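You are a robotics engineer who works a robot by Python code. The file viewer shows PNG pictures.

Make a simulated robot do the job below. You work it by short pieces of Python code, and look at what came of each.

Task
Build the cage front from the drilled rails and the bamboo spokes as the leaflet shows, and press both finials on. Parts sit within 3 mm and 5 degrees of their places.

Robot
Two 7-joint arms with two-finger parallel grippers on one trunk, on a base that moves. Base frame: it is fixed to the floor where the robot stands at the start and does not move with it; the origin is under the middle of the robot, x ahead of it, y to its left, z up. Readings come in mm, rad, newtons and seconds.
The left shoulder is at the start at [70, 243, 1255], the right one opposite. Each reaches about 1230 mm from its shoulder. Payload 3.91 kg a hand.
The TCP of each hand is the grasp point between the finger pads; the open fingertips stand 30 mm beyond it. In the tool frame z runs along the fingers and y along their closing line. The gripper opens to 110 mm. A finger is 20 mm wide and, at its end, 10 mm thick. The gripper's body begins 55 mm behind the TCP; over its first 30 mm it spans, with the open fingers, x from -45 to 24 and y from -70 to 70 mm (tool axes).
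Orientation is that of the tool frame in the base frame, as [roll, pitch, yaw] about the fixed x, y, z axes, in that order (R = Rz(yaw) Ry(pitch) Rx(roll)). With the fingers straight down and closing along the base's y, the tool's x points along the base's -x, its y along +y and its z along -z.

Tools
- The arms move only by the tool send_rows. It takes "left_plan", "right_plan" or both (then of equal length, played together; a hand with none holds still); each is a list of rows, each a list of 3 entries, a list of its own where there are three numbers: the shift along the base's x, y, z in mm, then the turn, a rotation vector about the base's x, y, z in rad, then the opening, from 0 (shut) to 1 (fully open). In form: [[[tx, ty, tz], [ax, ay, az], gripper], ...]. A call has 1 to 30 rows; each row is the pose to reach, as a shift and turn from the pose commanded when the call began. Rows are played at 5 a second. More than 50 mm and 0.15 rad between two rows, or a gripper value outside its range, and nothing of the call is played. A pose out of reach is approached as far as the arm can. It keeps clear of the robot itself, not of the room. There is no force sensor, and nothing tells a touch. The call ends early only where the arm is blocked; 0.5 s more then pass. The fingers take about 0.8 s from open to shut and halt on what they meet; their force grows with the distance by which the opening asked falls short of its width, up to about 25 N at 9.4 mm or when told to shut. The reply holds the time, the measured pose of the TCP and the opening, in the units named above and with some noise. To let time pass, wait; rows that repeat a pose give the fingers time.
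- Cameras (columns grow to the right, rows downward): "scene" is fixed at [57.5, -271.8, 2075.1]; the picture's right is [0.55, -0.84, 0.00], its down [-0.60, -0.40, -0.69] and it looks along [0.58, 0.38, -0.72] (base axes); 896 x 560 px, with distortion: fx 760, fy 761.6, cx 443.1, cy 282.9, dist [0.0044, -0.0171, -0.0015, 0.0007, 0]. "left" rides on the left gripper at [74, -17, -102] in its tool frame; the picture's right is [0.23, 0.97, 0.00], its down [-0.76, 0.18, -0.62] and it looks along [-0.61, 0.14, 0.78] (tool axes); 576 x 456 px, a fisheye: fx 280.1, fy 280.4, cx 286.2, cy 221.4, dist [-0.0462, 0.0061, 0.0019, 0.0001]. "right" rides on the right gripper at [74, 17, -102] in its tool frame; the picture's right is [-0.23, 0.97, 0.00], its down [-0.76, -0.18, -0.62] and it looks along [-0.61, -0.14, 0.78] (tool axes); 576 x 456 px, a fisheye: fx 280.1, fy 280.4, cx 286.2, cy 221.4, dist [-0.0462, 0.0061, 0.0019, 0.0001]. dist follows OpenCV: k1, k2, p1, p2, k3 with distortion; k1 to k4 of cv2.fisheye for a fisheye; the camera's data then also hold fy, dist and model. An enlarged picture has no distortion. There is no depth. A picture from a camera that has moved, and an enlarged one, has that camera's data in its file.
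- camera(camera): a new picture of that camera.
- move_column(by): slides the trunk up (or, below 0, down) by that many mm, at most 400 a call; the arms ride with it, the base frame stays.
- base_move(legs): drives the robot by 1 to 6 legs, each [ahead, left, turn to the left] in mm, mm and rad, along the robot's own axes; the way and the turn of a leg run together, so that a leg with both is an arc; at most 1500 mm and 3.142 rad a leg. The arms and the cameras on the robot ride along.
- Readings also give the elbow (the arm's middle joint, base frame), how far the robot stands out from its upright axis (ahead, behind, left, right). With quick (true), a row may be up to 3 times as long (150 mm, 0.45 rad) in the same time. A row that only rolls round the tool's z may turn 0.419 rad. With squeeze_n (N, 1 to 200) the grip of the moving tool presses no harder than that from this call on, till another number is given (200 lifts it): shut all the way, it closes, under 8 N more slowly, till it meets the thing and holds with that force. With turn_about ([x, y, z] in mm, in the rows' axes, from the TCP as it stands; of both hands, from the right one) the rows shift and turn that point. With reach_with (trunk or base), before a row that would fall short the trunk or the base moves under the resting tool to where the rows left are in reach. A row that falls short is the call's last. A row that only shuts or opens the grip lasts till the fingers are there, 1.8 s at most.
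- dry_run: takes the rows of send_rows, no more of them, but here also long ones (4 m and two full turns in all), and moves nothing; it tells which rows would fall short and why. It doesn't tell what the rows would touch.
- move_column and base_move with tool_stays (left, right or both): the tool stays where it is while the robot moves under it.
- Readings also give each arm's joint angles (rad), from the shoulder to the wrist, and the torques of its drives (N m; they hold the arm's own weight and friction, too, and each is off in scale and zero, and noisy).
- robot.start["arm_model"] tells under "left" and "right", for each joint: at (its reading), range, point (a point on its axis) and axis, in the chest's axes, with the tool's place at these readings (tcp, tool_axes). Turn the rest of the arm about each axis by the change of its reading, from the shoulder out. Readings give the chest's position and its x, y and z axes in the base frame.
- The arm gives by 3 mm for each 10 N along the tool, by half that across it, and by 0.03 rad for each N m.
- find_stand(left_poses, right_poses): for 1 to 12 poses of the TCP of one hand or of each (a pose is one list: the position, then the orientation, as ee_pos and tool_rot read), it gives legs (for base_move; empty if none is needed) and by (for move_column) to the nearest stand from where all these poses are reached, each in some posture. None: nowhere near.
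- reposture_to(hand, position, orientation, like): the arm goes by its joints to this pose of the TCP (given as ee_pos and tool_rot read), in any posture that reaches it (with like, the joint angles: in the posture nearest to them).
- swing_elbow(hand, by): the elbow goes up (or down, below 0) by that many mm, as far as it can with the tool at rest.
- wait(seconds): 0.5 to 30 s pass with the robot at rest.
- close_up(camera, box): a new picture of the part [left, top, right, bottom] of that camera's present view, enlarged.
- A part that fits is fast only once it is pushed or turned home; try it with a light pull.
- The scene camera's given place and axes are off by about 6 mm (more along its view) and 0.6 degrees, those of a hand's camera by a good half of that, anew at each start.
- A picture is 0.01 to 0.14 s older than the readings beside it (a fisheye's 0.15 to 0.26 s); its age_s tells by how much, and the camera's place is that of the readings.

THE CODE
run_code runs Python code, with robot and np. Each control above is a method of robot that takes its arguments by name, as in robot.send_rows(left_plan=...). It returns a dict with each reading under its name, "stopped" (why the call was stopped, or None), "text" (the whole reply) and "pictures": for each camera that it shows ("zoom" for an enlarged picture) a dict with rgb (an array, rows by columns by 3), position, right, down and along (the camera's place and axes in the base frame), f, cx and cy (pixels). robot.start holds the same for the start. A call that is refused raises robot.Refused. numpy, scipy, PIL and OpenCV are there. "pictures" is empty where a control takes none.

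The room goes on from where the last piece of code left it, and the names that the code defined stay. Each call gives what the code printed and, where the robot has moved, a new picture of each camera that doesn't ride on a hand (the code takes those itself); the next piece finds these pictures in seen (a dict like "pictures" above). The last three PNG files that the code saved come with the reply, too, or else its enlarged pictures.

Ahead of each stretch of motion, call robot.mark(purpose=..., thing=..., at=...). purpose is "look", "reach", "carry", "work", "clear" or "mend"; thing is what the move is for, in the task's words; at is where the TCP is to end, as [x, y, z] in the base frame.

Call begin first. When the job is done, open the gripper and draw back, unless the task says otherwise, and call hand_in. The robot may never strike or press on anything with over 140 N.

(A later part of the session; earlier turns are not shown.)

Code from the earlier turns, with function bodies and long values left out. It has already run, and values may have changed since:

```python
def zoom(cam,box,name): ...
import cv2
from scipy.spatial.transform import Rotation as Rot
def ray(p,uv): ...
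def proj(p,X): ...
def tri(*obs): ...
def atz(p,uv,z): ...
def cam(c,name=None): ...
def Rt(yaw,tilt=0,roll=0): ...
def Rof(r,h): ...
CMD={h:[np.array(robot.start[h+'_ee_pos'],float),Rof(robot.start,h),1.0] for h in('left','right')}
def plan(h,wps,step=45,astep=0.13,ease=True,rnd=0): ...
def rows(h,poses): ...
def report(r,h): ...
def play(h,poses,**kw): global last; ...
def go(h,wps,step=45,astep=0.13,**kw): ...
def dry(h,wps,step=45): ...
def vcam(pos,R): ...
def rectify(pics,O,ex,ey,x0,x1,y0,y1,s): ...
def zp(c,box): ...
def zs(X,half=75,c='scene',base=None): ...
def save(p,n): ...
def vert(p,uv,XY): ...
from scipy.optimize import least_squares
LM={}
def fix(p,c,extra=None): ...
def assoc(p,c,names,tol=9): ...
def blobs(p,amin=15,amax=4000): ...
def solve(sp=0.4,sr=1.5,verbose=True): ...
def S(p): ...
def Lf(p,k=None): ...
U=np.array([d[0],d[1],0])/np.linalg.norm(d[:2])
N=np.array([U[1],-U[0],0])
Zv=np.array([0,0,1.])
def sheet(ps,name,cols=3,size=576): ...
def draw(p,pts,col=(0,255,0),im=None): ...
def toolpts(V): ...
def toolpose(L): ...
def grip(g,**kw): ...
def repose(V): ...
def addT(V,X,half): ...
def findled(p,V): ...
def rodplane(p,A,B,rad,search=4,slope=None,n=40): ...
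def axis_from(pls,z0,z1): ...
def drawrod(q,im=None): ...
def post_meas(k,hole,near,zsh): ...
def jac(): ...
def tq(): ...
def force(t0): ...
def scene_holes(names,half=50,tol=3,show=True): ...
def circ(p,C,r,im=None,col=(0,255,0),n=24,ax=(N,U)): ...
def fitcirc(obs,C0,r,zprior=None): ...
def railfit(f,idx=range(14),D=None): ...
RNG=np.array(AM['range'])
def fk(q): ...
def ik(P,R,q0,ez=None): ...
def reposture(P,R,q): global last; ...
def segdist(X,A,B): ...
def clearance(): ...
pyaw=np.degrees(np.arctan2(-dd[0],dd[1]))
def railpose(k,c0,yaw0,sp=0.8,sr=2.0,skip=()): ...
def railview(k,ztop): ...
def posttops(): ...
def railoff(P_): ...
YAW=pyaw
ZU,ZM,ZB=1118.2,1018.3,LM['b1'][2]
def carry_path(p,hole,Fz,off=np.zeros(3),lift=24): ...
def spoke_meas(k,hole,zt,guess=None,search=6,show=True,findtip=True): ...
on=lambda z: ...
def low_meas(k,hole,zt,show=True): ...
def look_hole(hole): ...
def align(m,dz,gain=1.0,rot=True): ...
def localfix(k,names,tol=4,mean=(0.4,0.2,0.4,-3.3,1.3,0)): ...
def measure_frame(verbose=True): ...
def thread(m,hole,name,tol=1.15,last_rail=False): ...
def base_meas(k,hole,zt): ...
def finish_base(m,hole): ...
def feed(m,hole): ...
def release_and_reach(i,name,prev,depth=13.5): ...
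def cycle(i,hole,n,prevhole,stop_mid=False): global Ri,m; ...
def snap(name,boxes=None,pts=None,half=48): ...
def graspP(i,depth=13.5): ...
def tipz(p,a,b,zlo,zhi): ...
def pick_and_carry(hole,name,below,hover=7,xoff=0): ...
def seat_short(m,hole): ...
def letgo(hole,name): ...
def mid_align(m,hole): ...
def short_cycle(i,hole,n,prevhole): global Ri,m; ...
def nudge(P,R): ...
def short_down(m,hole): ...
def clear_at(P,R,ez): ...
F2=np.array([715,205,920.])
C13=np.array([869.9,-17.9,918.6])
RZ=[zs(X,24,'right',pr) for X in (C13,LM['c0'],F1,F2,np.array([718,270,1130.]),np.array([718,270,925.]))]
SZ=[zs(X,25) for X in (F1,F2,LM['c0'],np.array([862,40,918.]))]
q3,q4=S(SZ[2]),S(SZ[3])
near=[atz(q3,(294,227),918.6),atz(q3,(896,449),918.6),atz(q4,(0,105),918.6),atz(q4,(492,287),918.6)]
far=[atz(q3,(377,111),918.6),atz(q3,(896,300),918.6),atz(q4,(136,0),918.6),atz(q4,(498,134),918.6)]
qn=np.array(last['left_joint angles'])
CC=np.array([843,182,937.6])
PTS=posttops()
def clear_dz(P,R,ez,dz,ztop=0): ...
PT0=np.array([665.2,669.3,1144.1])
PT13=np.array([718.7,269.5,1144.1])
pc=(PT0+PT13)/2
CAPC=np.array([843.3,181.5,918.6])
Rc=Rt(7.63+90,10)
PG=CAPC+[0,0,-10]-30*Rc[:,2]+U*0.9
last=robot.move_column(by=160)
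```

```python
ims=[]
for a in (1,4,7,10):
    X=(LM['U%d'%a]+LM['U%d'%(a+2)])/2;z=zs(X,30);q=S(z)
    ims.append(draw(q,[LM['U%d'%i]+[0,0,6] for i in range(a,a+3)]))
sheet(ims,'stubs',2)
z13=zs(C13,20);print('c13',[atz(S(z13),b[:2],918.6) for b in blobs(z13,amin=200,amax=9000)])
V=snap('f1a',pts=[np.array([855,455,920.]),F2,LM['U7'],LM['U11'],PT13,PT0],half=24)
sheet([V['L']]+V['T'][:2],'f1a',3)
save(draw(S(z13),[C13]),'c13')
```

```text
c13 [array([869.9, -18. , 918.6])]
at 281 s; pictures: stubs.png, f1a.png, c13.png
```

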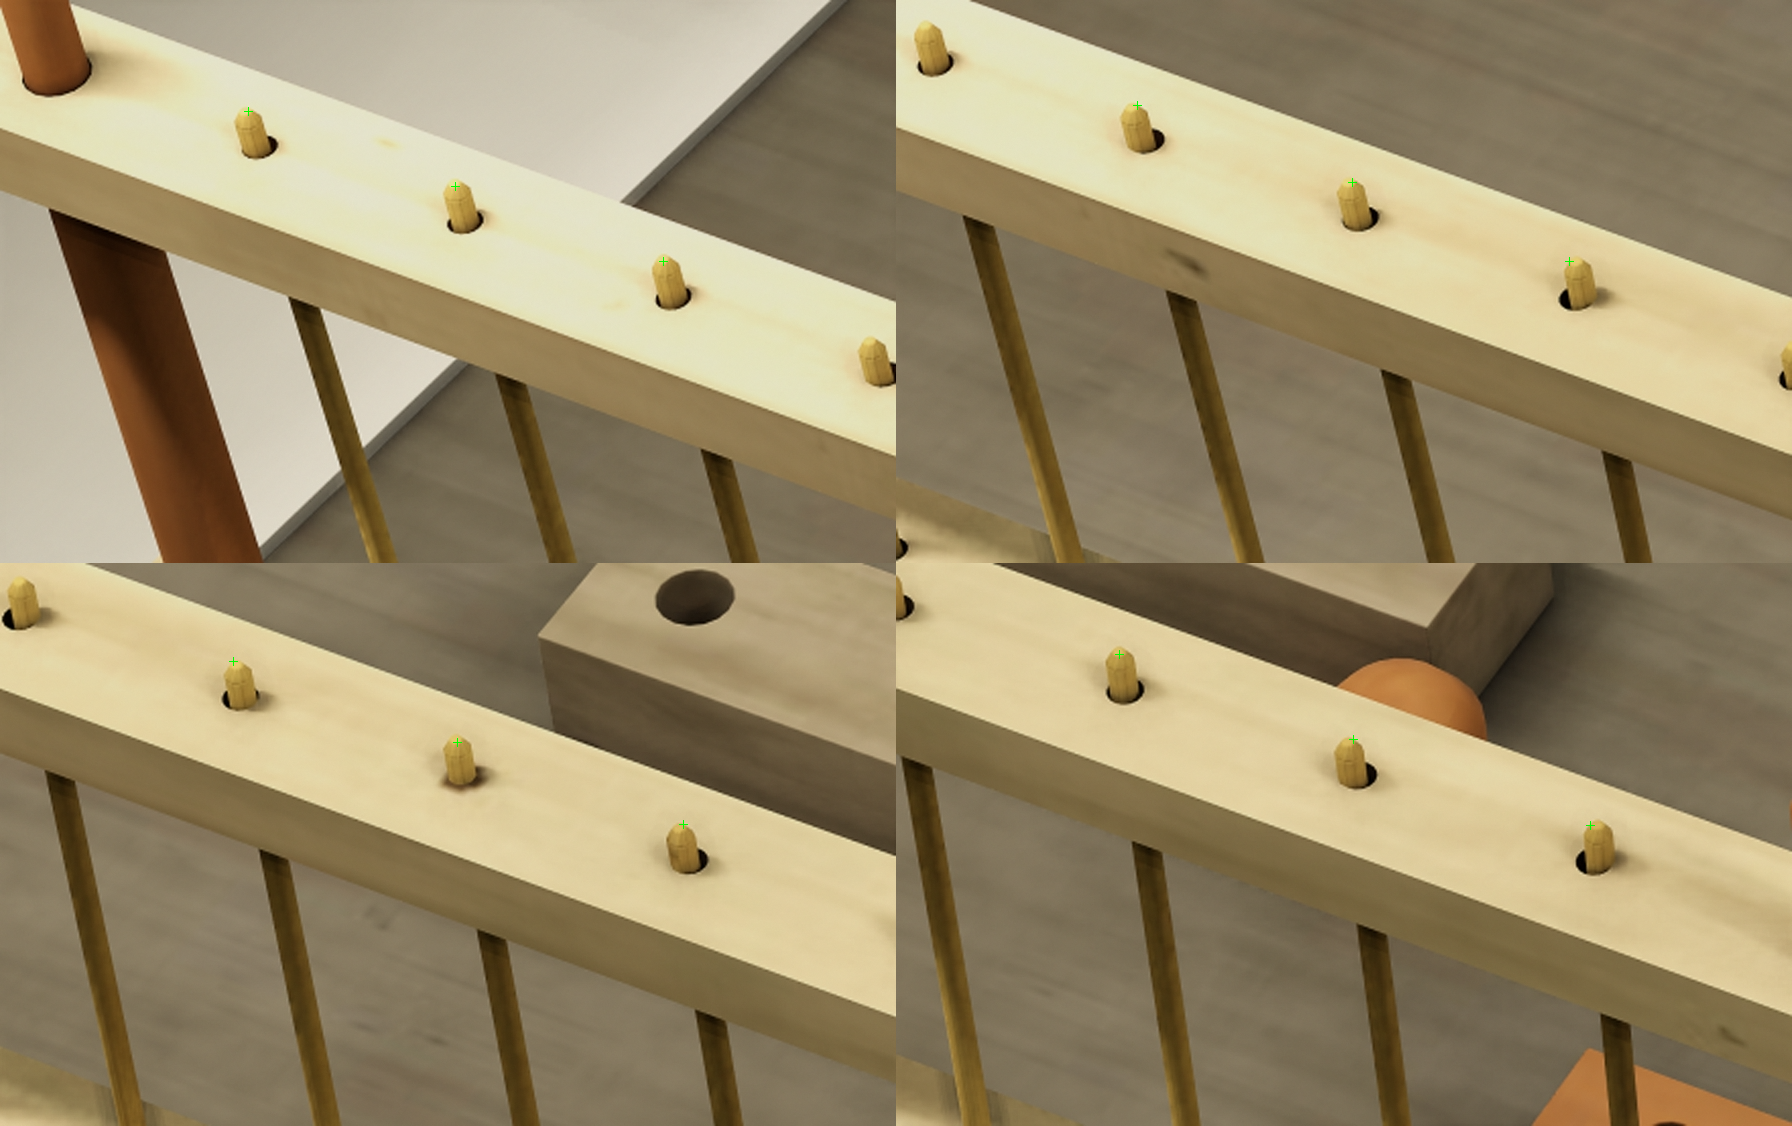

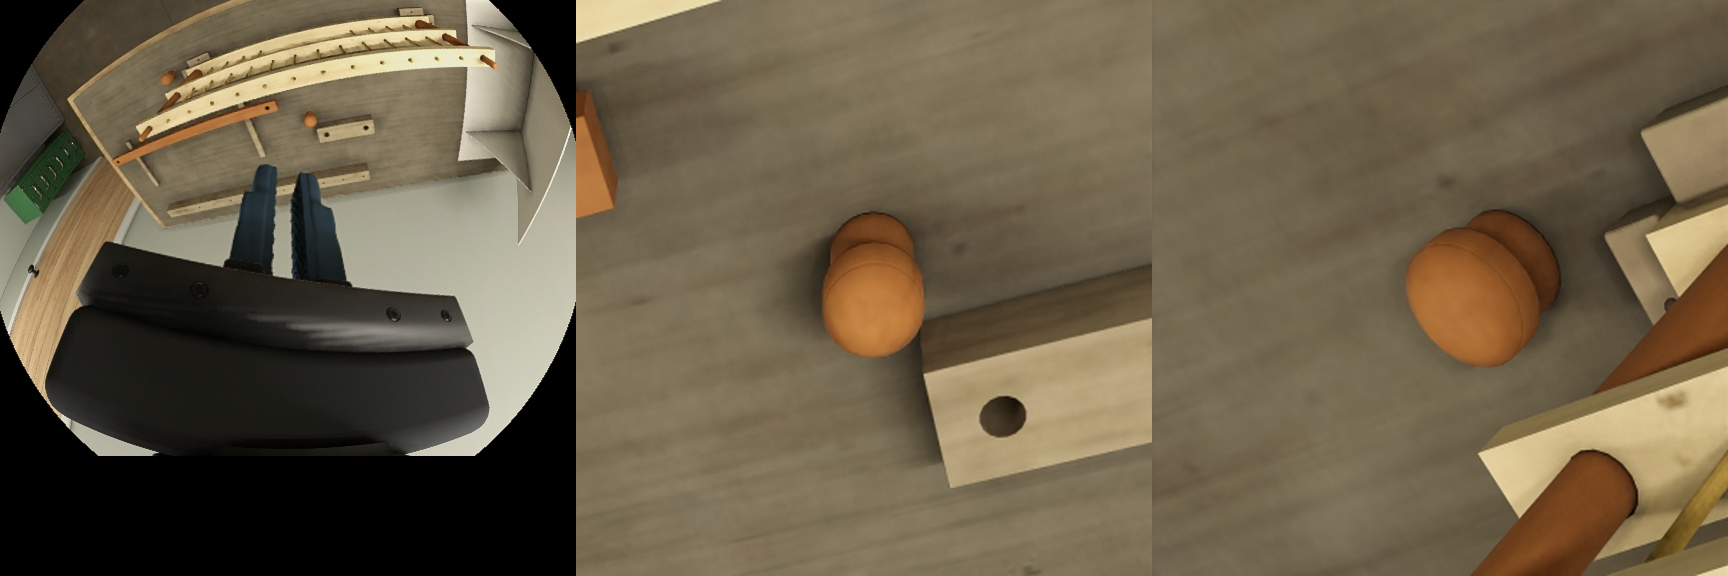

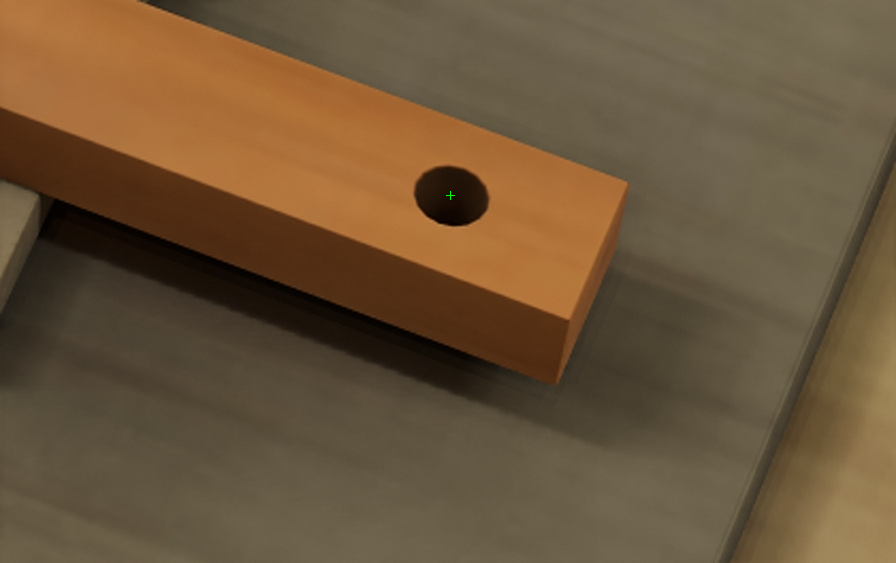

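```python
robot.mark(purpose='reach',thing='cap rail',at=PG.tolist())
go('left',[(PG+[-10,30,250],Rt(7.63+60,10),0.42),(PG+[0,0,120],Rc,0.42),(PG+[0,0,40],Rc,0.42,35)]);clearance()
print(CMD['left'][0],last['left_ee_pos'],last['chest position'],Rot.from_matrix(Rof(last,'left')@Rc.T).as_rotvec()*1000)
V=snap('capA',pts=[CAPC,CAPC-U*60],half=60)
sheet([V['L']]+[draw(Lf(t),[CAPC+U*u+N*n for u in(-80,-60,-40,-20,0,20) for n in(-10.95,10.95)]) for t in V['T']],'capA',3)
```

```text
left t 286.1 pos [844.3, 176.7, 978.7] err [ 0.429 -0.529  0.556] rot err mrad [-2.  6. -2.] w 46.6 stopped None
  elbow [555.6, 484.3, 1414.8] forearm axis to frame top 107
[843.871 177.229 978.144] [844.3, 176.7, 978.7] [14.7, -0.5, 1413.8] [-2.371  6.236 -2.232]
at 286 s; pictures: scene, capA.png
```

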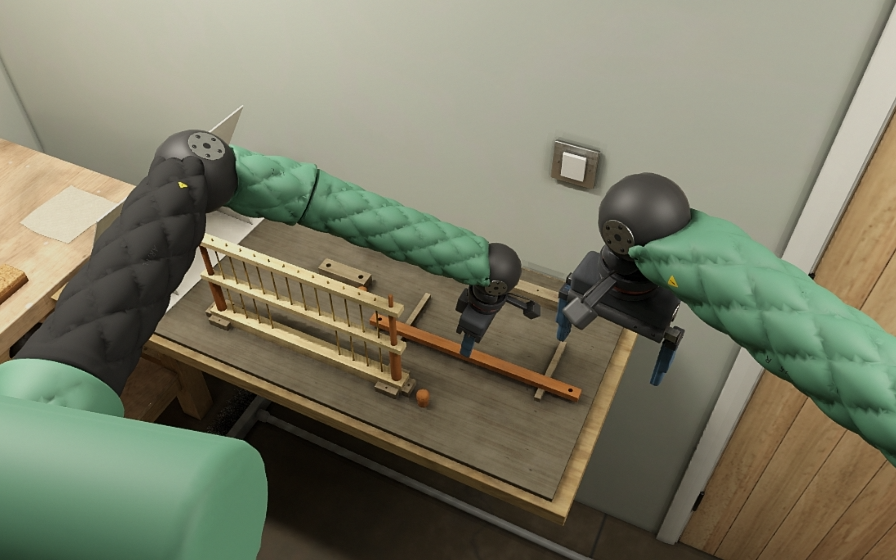

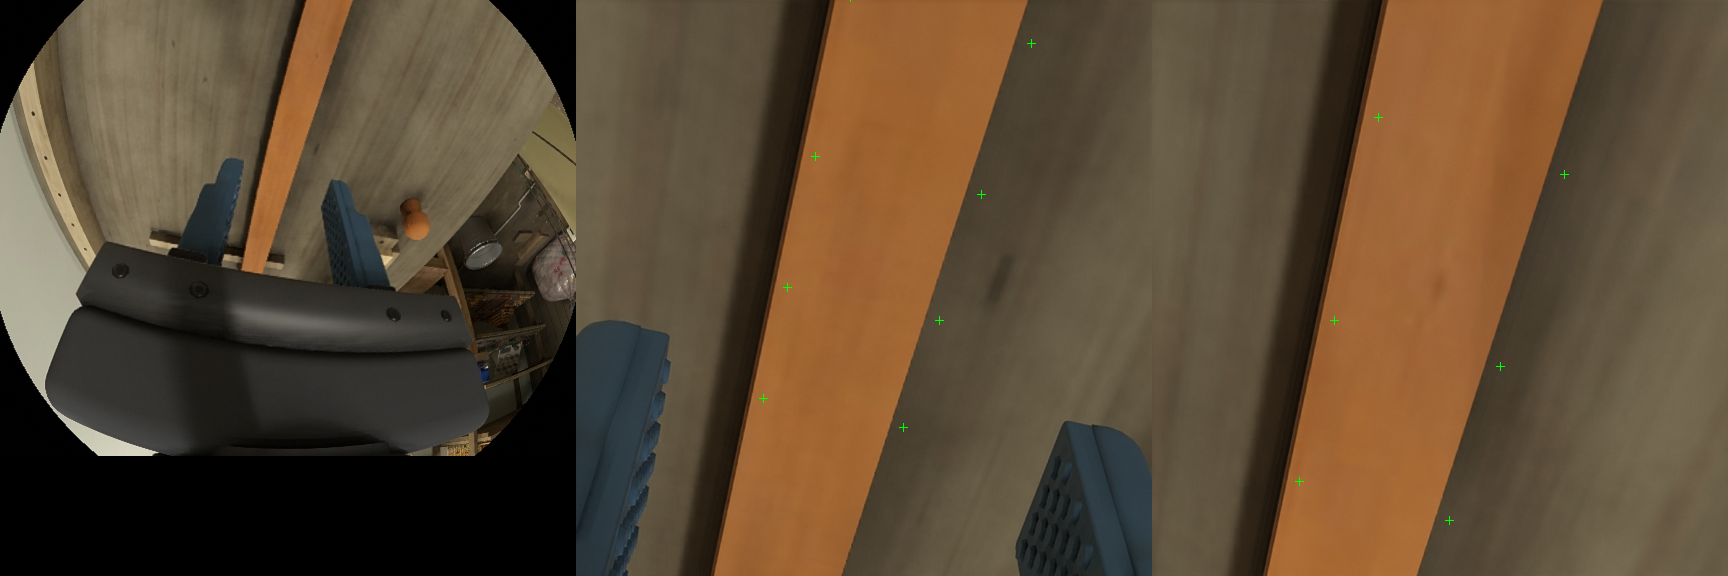

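```python
PG2=PG+N*1.2+[0,0,-0.3]
go('left',[(PG2+[0,0,12],Rc,0.38,20),(PG2,Rc,0.34,8)]);clearance()
grip(0.0,squeeze_n=200)
print(last['left_width'])
z=[zs(CAPC,30),zs(C13,20),zs(LM['c0'],20)]
print([[atz(S(t),b[:2],918.6) for b in blobs(t,amin=200,amax=9000)] for t in z[1:]])
V=snap('capB',pts=[CAPC],half=50)
sheet([z[0],V['T'][0]],'capB',2)
```

```text
left t 287.3 pos [845.4, 177.0, 938.4] err [ 0.34  -0.39   0.556] rot err mrad [ 5.  6. -2.] w 38.4 stopped None
  elbow [562.5, 473.7, 1394.8] forearm axis to frame top 80
left t 287.9 pos [845.3, 176.6, 938.5] err [ 0.24  -0.79   0.656] rot err mrad [ 5.  6. -2.] w 21.5 stopped None
21.5
[[array([870. , -18.3, 918.6])], [array([856.4, 382.4, 918.6])]]
at 288 s; pictures: scene, capB.png
```

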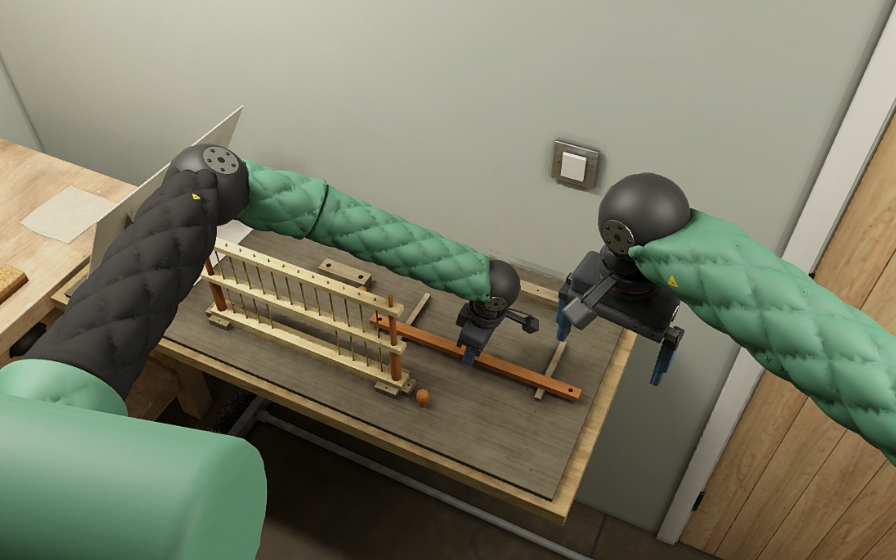

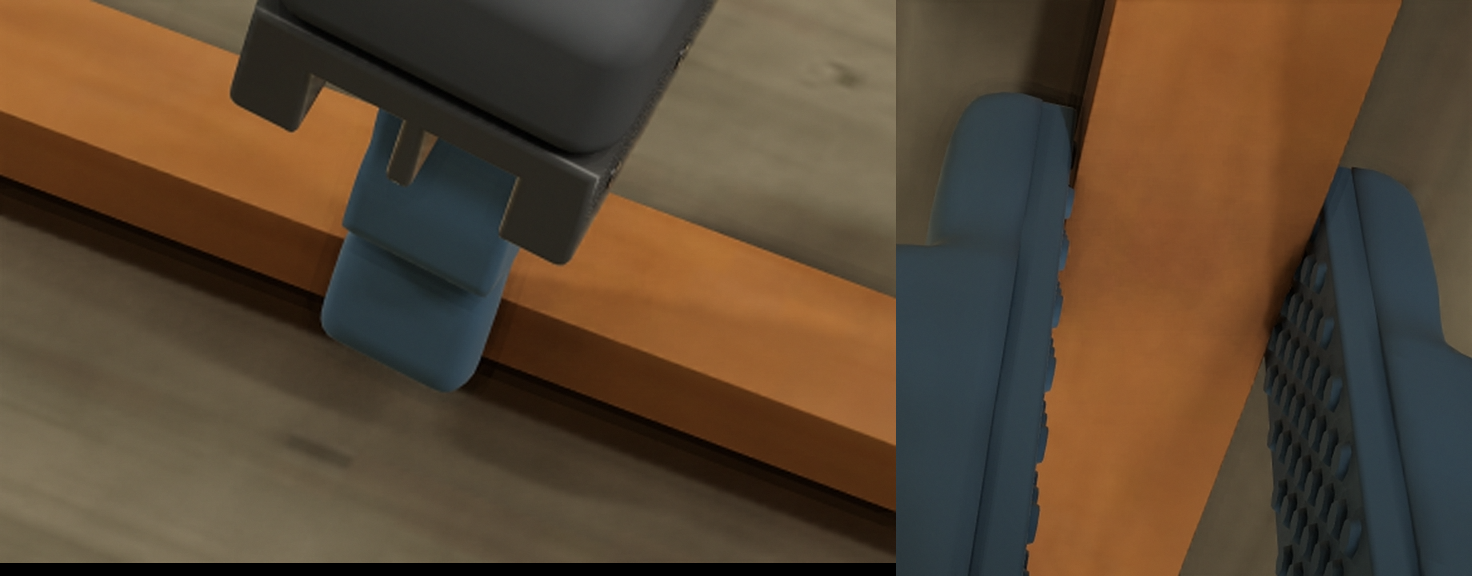

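```python
OFFC=PG2-CAPC
PH=pc*[1,1,0]+[0,0,1144.1+5+13.7]+OFFC
robot.mark(purpose='carry',thing='cap rail',at=(pc*[1,1,0]+[0,0,ZU+13.7]+OFFC).tolist())
go('left',[(PG2+[0,0,30],Rc,None,22),(PG2+[-5,10,200],Rc,None),(PG2+[-25,50,280],Rc,None),(PH+[15,-30,38],Rc,None),(PH+[0,0,18],Rc,None,25),(PH,Rc,None,10)]);clearance()
def capview(k,ztop):
    c=pc*[1,1,0]+[0,0,ztop]
    v=snap(k,pts=[c-U*15,c-U*70],half=55)
    v['S']=[zs((PT0+c+U*201)/2,26),zs((PT13+c-U*201)/2,26)]
    prr=cam('right');v['Rr']=[zs((PT13+c-U*201)/2,22,'right',prr),zs((PT0+c+U*201)/2,22,'right',prr)]
    sheet(v['S'],'s',2);sheet(v['T']+v['Rr'][:1],'t',3);return v
V=capview('capC',1162.8)
```

```text
left t 292.5 pos [693.7, 466.1, 1182.4] err [-0.01   0.81   0.356] rot err mrad [0. 3. 4.] w 21.5 stopped None
  elbow [299.2, 728.5, 1490.7] forearm axis to frame top 225
at 292 s; pictures: scene, s.png, t.png
```

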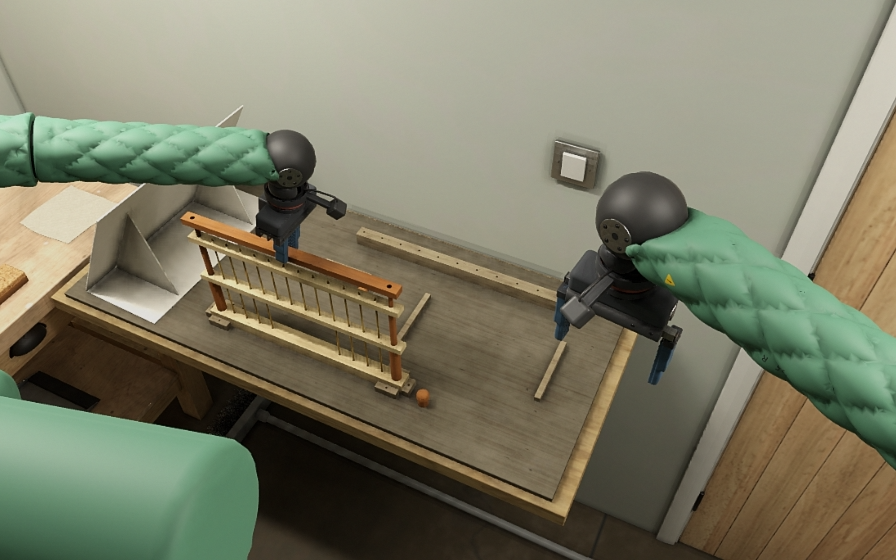

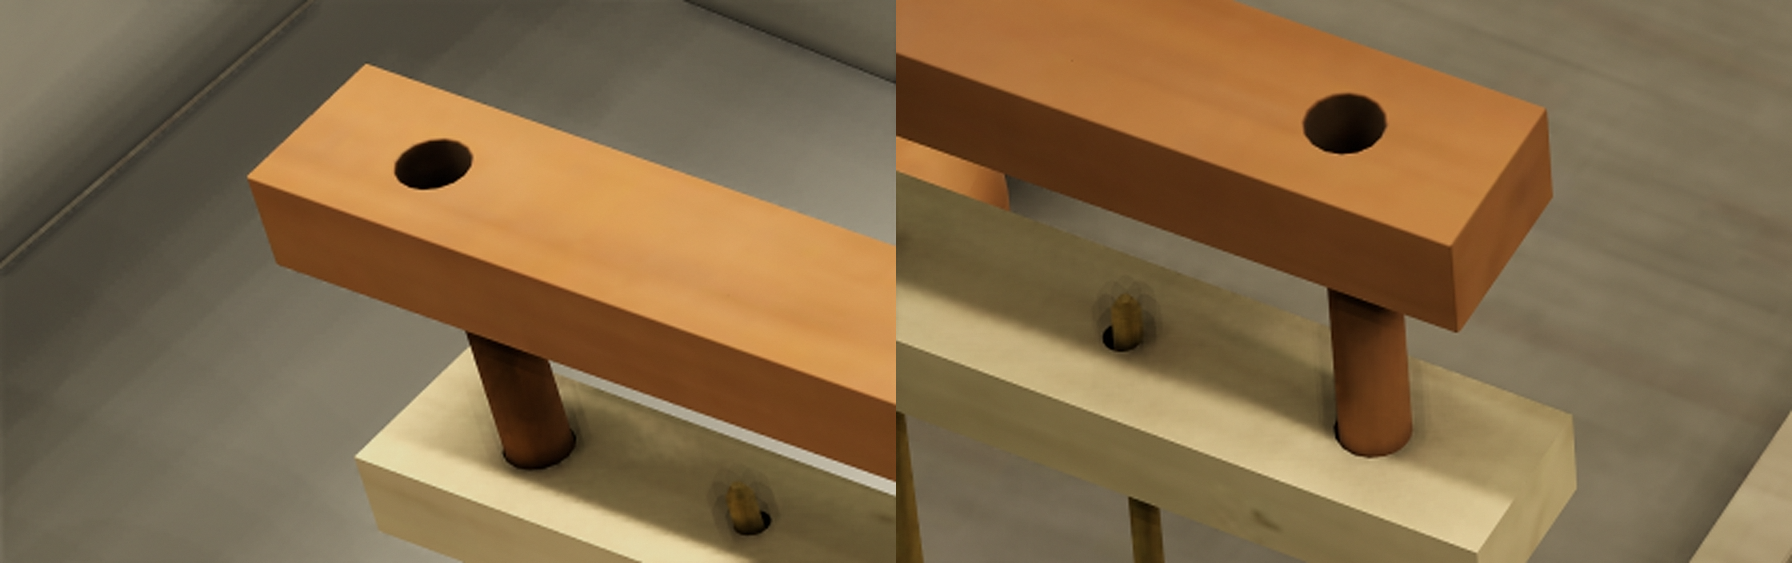

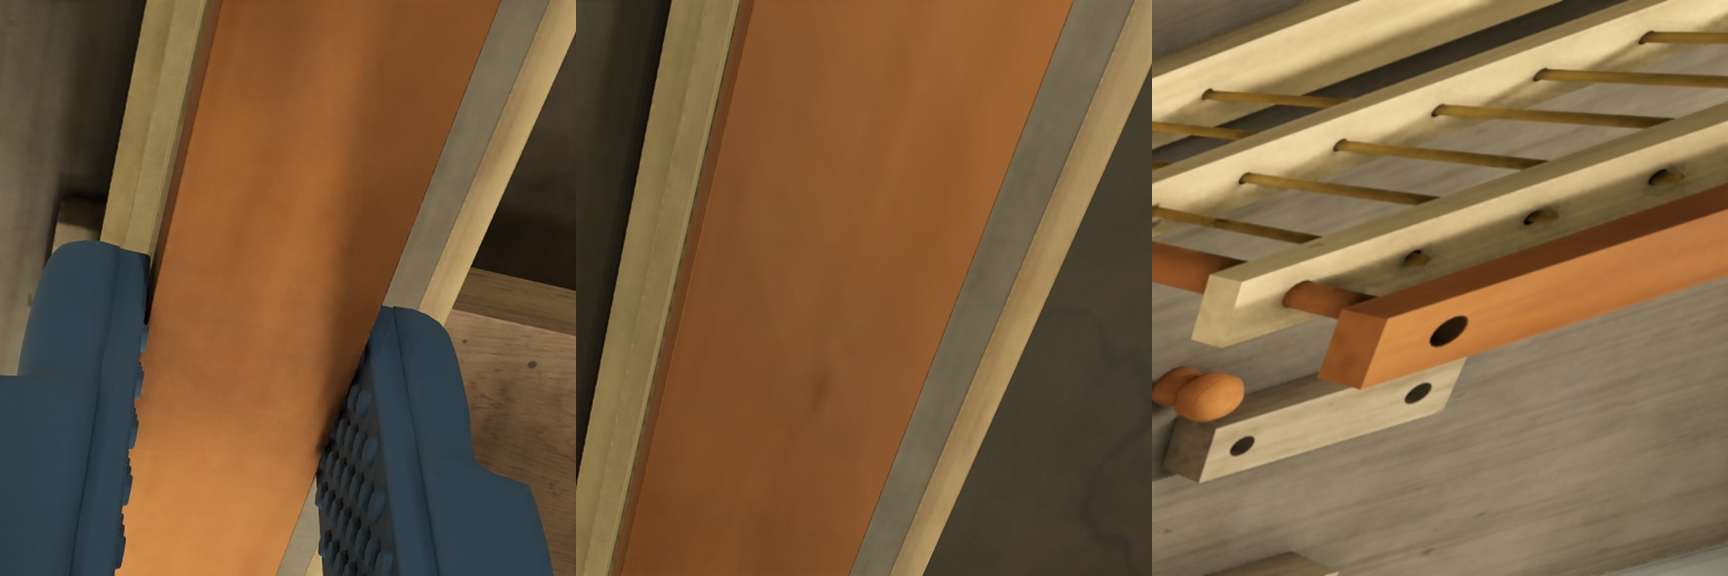

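```python
B3=np.array([N,U,Zv]).T
for t,PT in zip(V['S'],(PT0,PT13)):
    b=[b for b in blobs(t,amin=800,amax=9000)];print(b)
    for bb in b:
        for z in (1161.8,1162.8,1163.8): X=atz(S(t),bb[:2],z);print(z,X,((X-PT)@B3).round(2))
prr=cam('right')
R1=zs(np.array([722,262,1138.]),12,'right',prr);R2=zs(np.array([665,672,1138.]),12,'right',prr)
S1z=zs(np.array([721,262,1135.]),28);S2z=zs(np.array([664,672,1135.]),28)
sheet([cv2.resize(r['rgb'],None,fx=1.5,fy=1.5,interpolation=cv2.INTER_CUBIC) for r in (R1,R2)],'rr',2)
sheet([S1z,S2z],'ss',2);save(prr['rgb'],'r')
```

```text
[(432.8525520027901, 164.107319356102, 78.52822418212891)]
1161.8 [ 664.4  671.  1161.8] [-0.56  1.79 17.7 ]
1162.8 [ 663.8  670.  1162.8] [-1.29  0.88 18.7 ]
1163.8 [ 663.1  669.  1163.8] [-2.12 -0.02 19.7 ]
[(249.56319390306479, 531.0430763445061, 75.28092498779297), (448.39928701278234, 123.48651404995762, 82.18194122314453)]
1161.8 [ 664.2  256.2 1161.8] [-55.79  -5.86  17.7 ]
1162.8 [ 663.5  255.7 1162.8] [-56.55  -6.26  18.7 ]
1163.8 [ 662.8  255.1 1163.8] [-57.33  -6.76  19.7 ]
1161.8 [ 721.6  272.9 1161.8] [ 3.33  2.98 17.7 ]
1162.8 [ 720.9  272.3 1162.8] [ 2.56  2.48 18.7 ]
1163.8 [ 720.1  271.7 1163.8] [ 1.68  1.99 19.7 ]
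at 292 s; pictures: rr.png, ss.png, r.png
```

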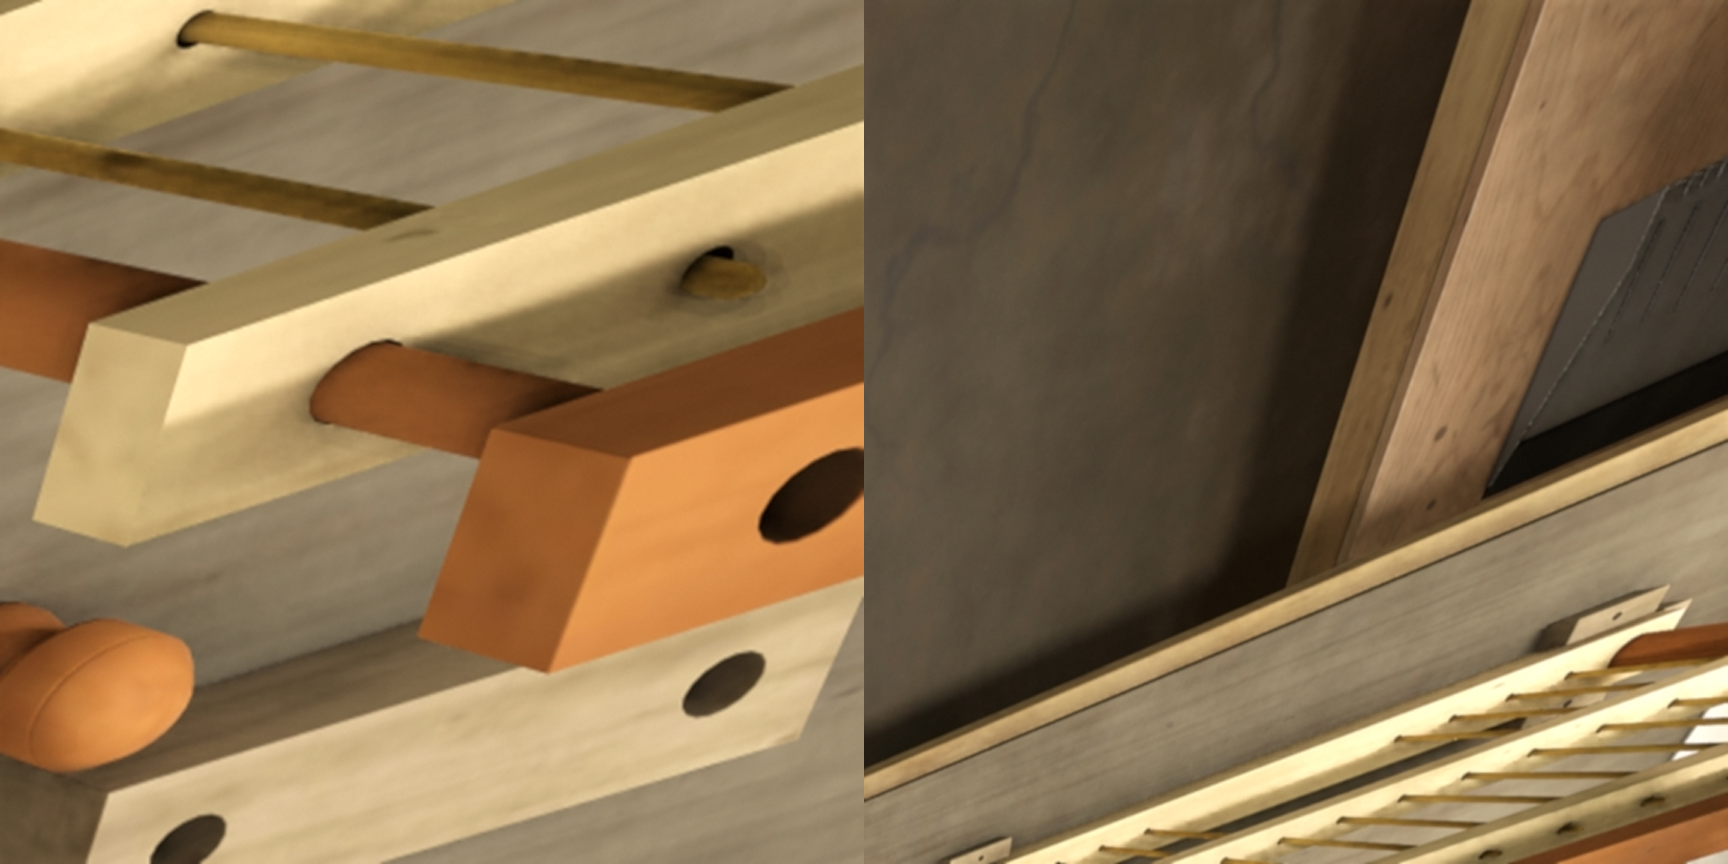

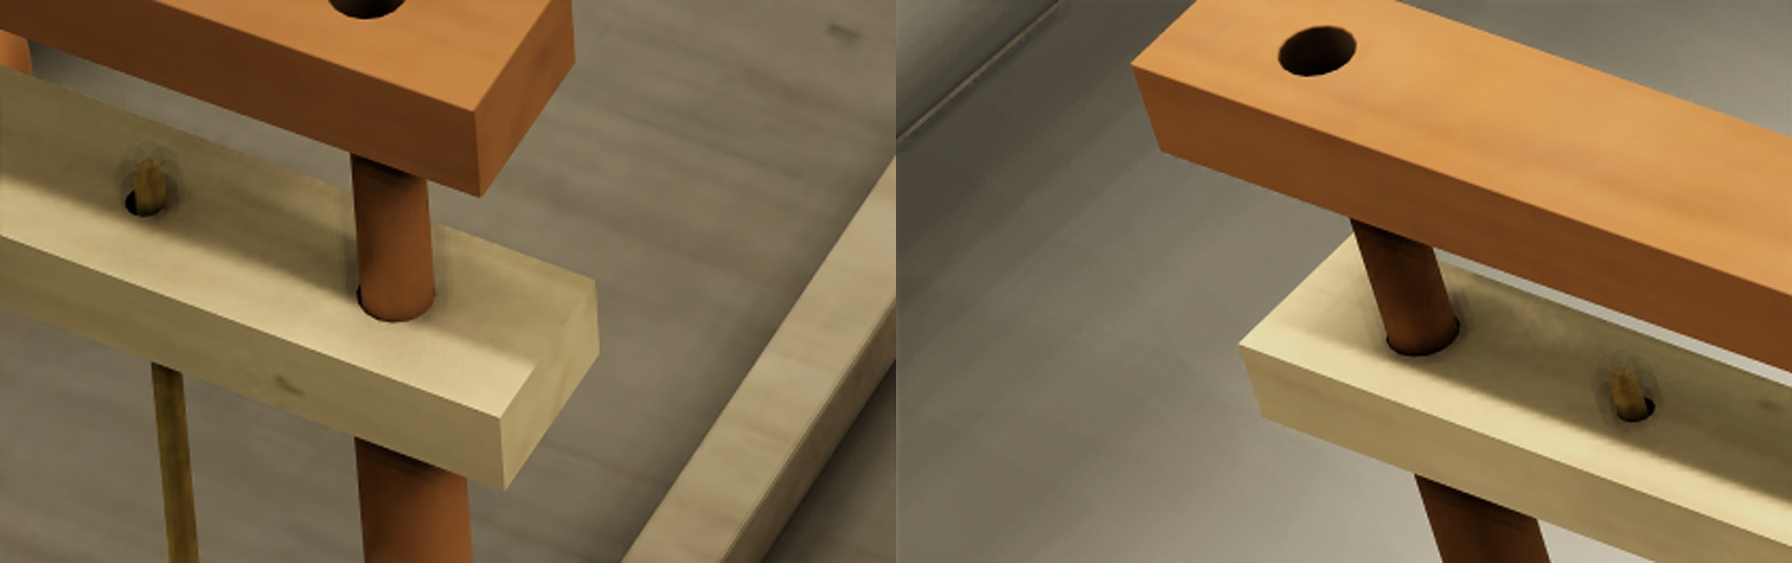

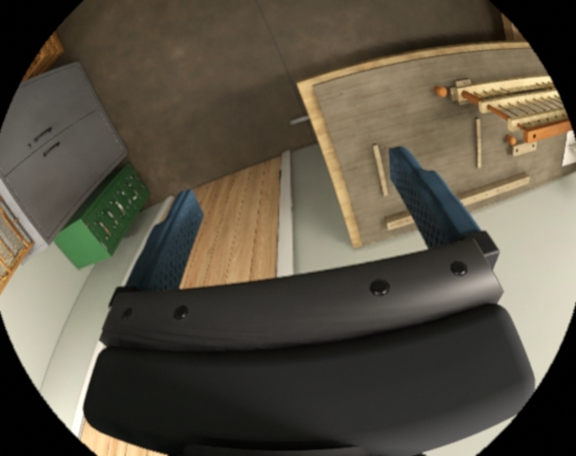

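```python
cv=lambda x,y:((x+.5)/1.5-.5,(y+.5)/1.5-.5)
qs=S(S1z)
tn,tf=atz(qs,(500,418),ZU),atz(qs,(595,281),ZU)
# thickness from vertical edge
def zon(q,uv,X):
    o,d=ray(q,uv);t=((X[:2]-o[:2])@d[:2])/(d[:2]@d[:2]);return o+d*t
bn,bf=zon(qs,(504,491),tn),zon(qs,(599,352),tf);print(tn,tf,bn.round(1),bf.round(1))
pts=[(tn,cv(186,346)),(tf,cv(126,546)),(np.r_[tn[:2],ZU-12],cv(90,323)),(np.r_[tf[:2],ZU-12],cv(34,520))]
def resr(x):
    q=fix(R1,x);r=[]
    for X,uv in pts:
        o,d=ray(q,uv);r+=list(np.cross(X-o,d)/0.1)
    return np.r_[r,x/np.array([4,4,4,7,7,7.])]
s=least_squares(resr,np.zeros(6));xr=s.x;print(xr.round(1),np.abs(s.fun[:-6]).max()*0.1)
qr=fix(R1,xr);q1=S(V['S'][1])
for nm,a,b in(('top near',(555,247),(631,457)),('top far',(650,108),(549,672)),('bot near',(562,333),(492,430)),('bot far',(657,196),(420,637)),('hole',(448.4,123.5),(813,496))):
    X,e=tri((q1,a),(qr,cv(*b)));print(nm,X,e,((X-PT13)@B3).round(2))
print('upper corners',((tn-PT13)@B3).round(2),((tf-PT13)@B3).round(2))
```

```text
[ 710.3  250.  1118.2] [ 731.9  252.8 1118.2] [ 710.2  250.1 1106.3] [ 731.9  252.8 1106.7]
[ 0.1 -0.8 -1.5  6.9 -9.4 -0.4] 0.12265116671059673
top near [ 712.3  252.3 1163.3] [0.1, 0.1] [ -8.65 -16.18  19.2 ]
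top far [ 733.7  255.4 1163.5] [0.1, 0.1] [ 12.97 -15.99  19.4 ]
bot near [ 712.7  252.5 1149.7] [0.2, 0.2] [ -8.23 -16.04   5.6 ]
bot far [ 733.6  255.  1150.4] [0.1, 0.1] [ 12.82 -16.37   6.3 ]
hole [ 721.   272.4 1162.6] [0.1, 0.1] [ 2.67  2.56 18.5 ]
upper corners [-10.94 -18.19 -25.9 ] [ 10.84 -18.32 -25.9 ]
at 292 s; pictures: none, as the robot has not moved
```

```python
Rc2=Rot.from_rotvec(Zv*-0.007+N*0.003).as_matrix()@Rc
PH2=PH-N*0.6-U*1.8+[0,0,-2.6]
nudge(PH2,Rc2)
def capmeas(zt):
    out=[]
    ts=[zs(PT0+[0,0,10],26),zs(PT13+[0,0,10],26)]
    for t,PT in zip(ts,(PT0,PT13)):
        q=S(t);u=proj(q,np.r_[PT[:2],zt]);b=min(blobs(t,amin=800,amax=9000),key=lambda b:np.hypot(*(b[:2]-u)))
        print([(z,((atz(q,b[:2],z)-PT)@B3)[:2].round(2).tolist()) for z in (zt-1,zt,zt+1)]);out.append((q,b[:2]))
    r1=zs(np.array([722,262,1140.]),12,'right',prr)
    sheet(ts,'ss',2);save(cv2.resize(r1['rgb'],None,fx=1.5,fy=1.5,interpolation=cv2.INTER_CUBIC),'rr')
    return out,r1
CM,R1b=capmeas(1160.2)
```

```text
left t 293.3 pos [693.6, 463.7, 1179.7] err [0.243 0.275 0.256] rot err mrad [-3.  1.  2.] w 21.5 stopped None
[(1159.2, [0.55, -1.18]), (1160.2, [-0.18, -2.09]), (1161.2, [-1.02, -3.09])]
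[(1159.2, [1.14, 0.25]), (1160.2, [0.37, -0.25]), (1161.2, [-0.5, -0.74])]
at 293 s; pictures: scene, ss.png, rr.png
```

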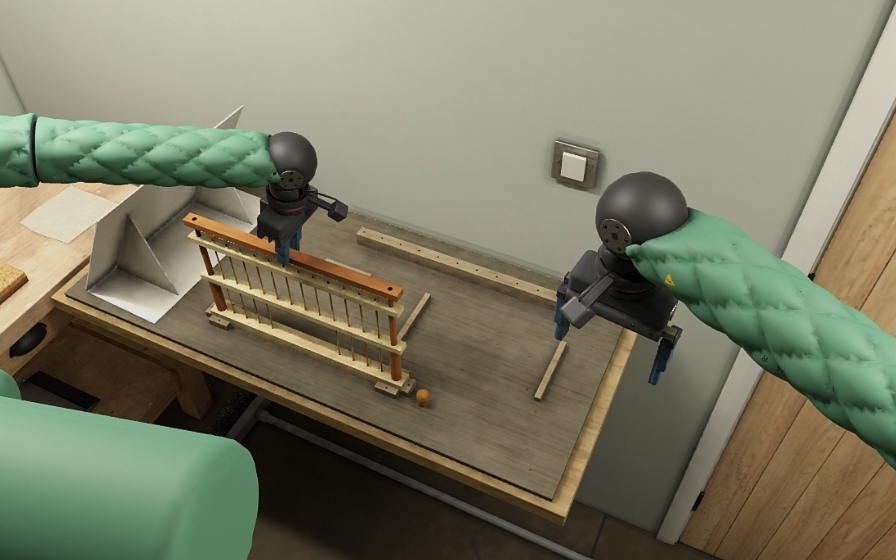

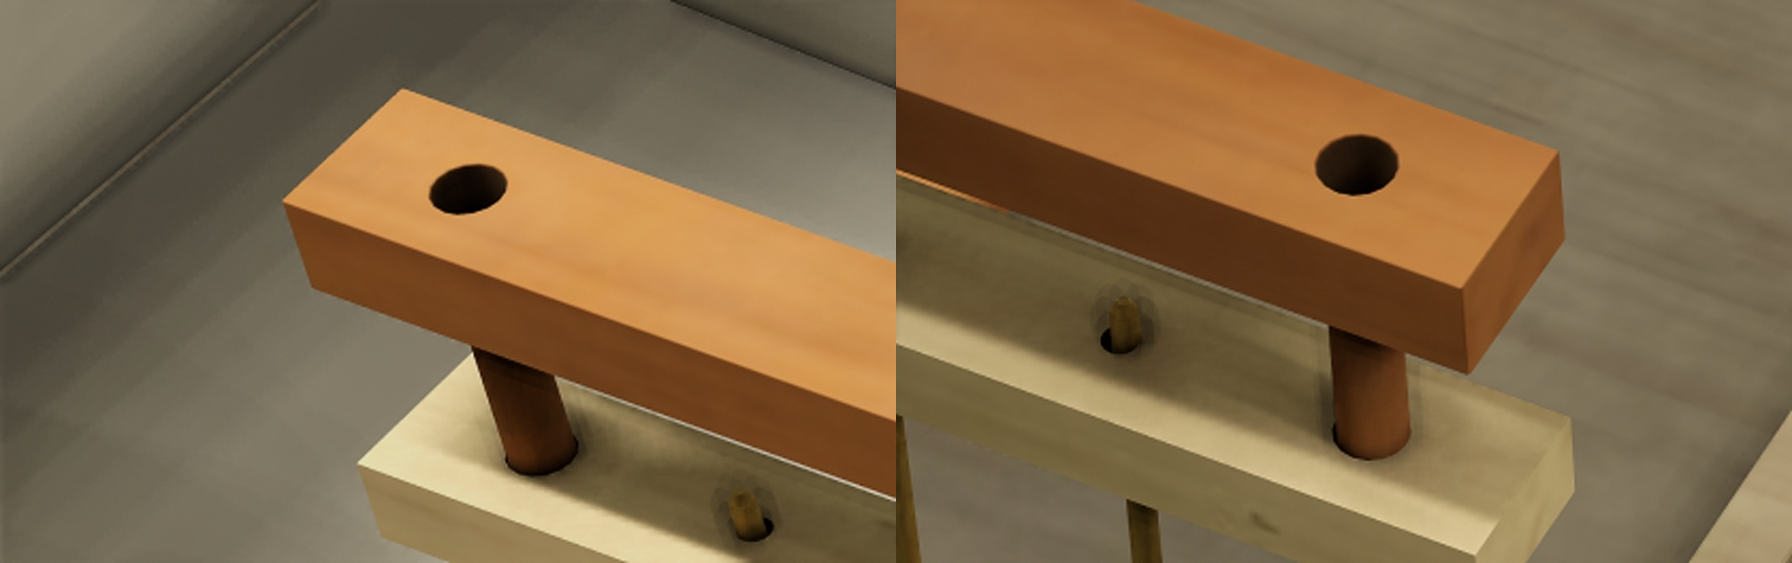

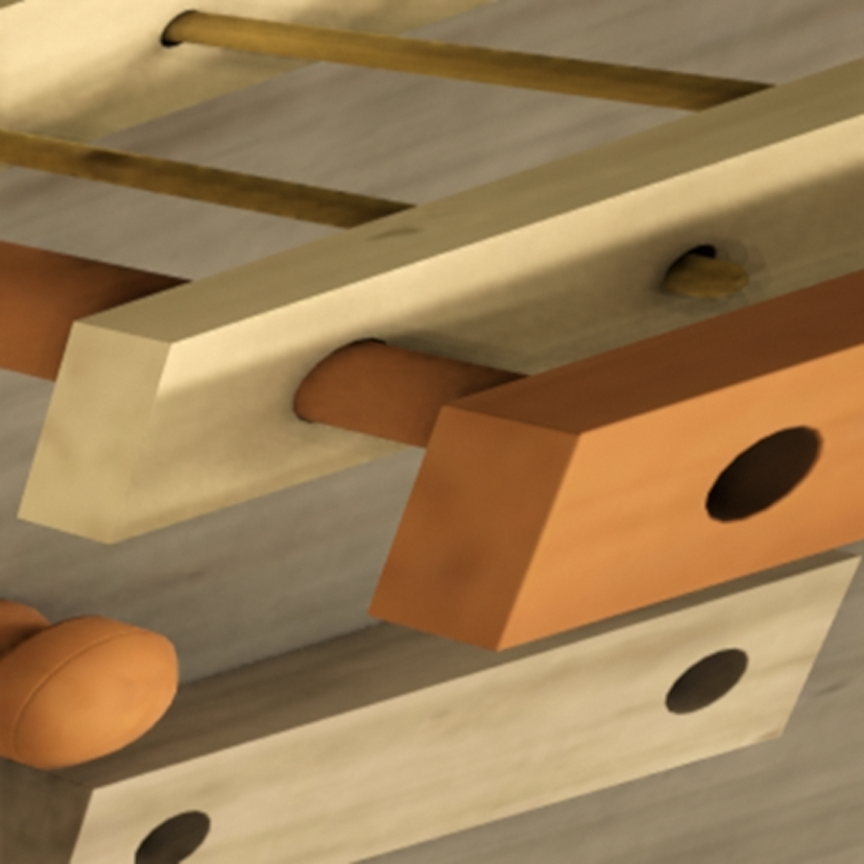

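```python
pts=[(tn,cv(171,343)),(tf,cv(109,543)),(np.r_[tn[:2],ZU-12],cv(75,321)),(np.r_[tf[:2],ZU-12],cv(18,517))]
R1=R1b
s=least_squares(resr,np.zeros(6));xr=s.x;print(xr.round(1),np.abs(s.fun[:-6]).max()*0.1)
qr=fix(R1,xr);q1=CM[1][0]
for nm,a,b in(('top near',(567,289),(580,435)),('top far',(663,151),(498,650)),('bot near',(572,375),(444,408)),('bot far',(669,238),(369,613)),('hole',CM[1][1],(764,474))):
    X,e=tri((q1,a),(qr,cv(*b)));print(nm,X,e,((X-PT13)@B3).round(2))
```

```text
[-0.  -0.2 -0.7  5.7 -7.2 -3.2] 0.10154237993194215
top near [ 709.4  248.4 1162.8] [0.5, 0.5] [-12.05 -19.66  18.7 ]
top far [ 730.5  251.1 1163.2] [0.4, 0.4] [  9.22 -19.82  19.1 ]
bot near [ 709.8  248.9 1149. ] [0.6, 0.6] [-11.59 -19.22   4.9 ]
bot far [ 730.5  251.  1149.8] [0.3, 0.3] [  9.21 -19.92   5.7 ]
hole [ 717.7  268.2 1162.6] [0.3, 0.3] [-1.17 -1.15 18.5 ]
at 293 s; pictures: none, as the robot has not moved
```

```python
CM,R1c=capmeas(1160.2)
print(R1c.get('age_s'),R1b.get('age_s'),R1c['f'],R1b['f'])
```

```text
[(1159.2, [0.55, -1.18]), (1160.2, [-0.18, -2.09]), (1161.2, [-1.02, -3.09])]
[(1159.2, [1.14, 0.25]), (1160.2, [0.37, -0.25]), (1161.2, [-0.5, -0.74])]
0.224 0.224 2024.7 2024.7
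at 293 s; pictures: ss.png, rr.png
```

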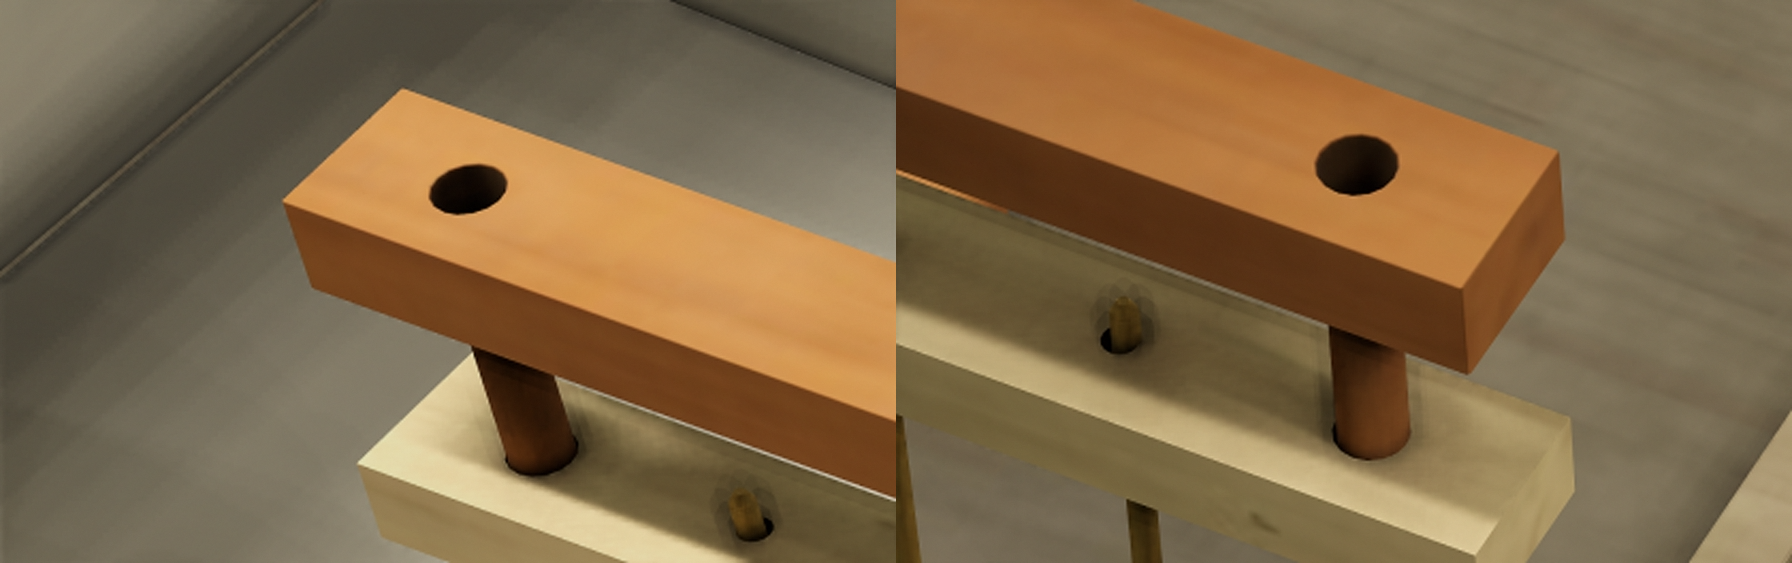

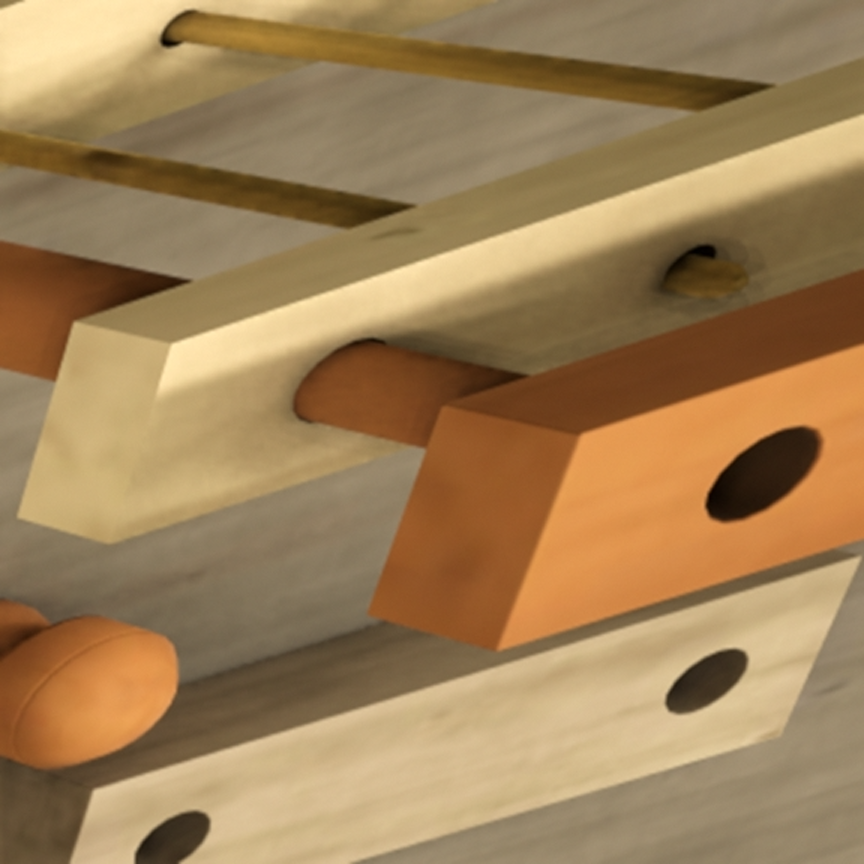

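```python
last=robot.wait(seconds=0.5);print(last['left_ee_pos'])
CM,R1c=capmeas(1160.2)
```

```text
[693.6, 463.8, 1179.8]
[(1159.2, [0.76, -1.11]), (1160.2, [0.03, -2.02]), (1161.2, [-0.81, -3.02])]
[(1159.2, [1.45, 0.31]), (1160.2, [0.58, -0.18]), (1161.2, [-0.19, -0.68])]
at 294 s; pictures: scene, ss.png, rr.png
```

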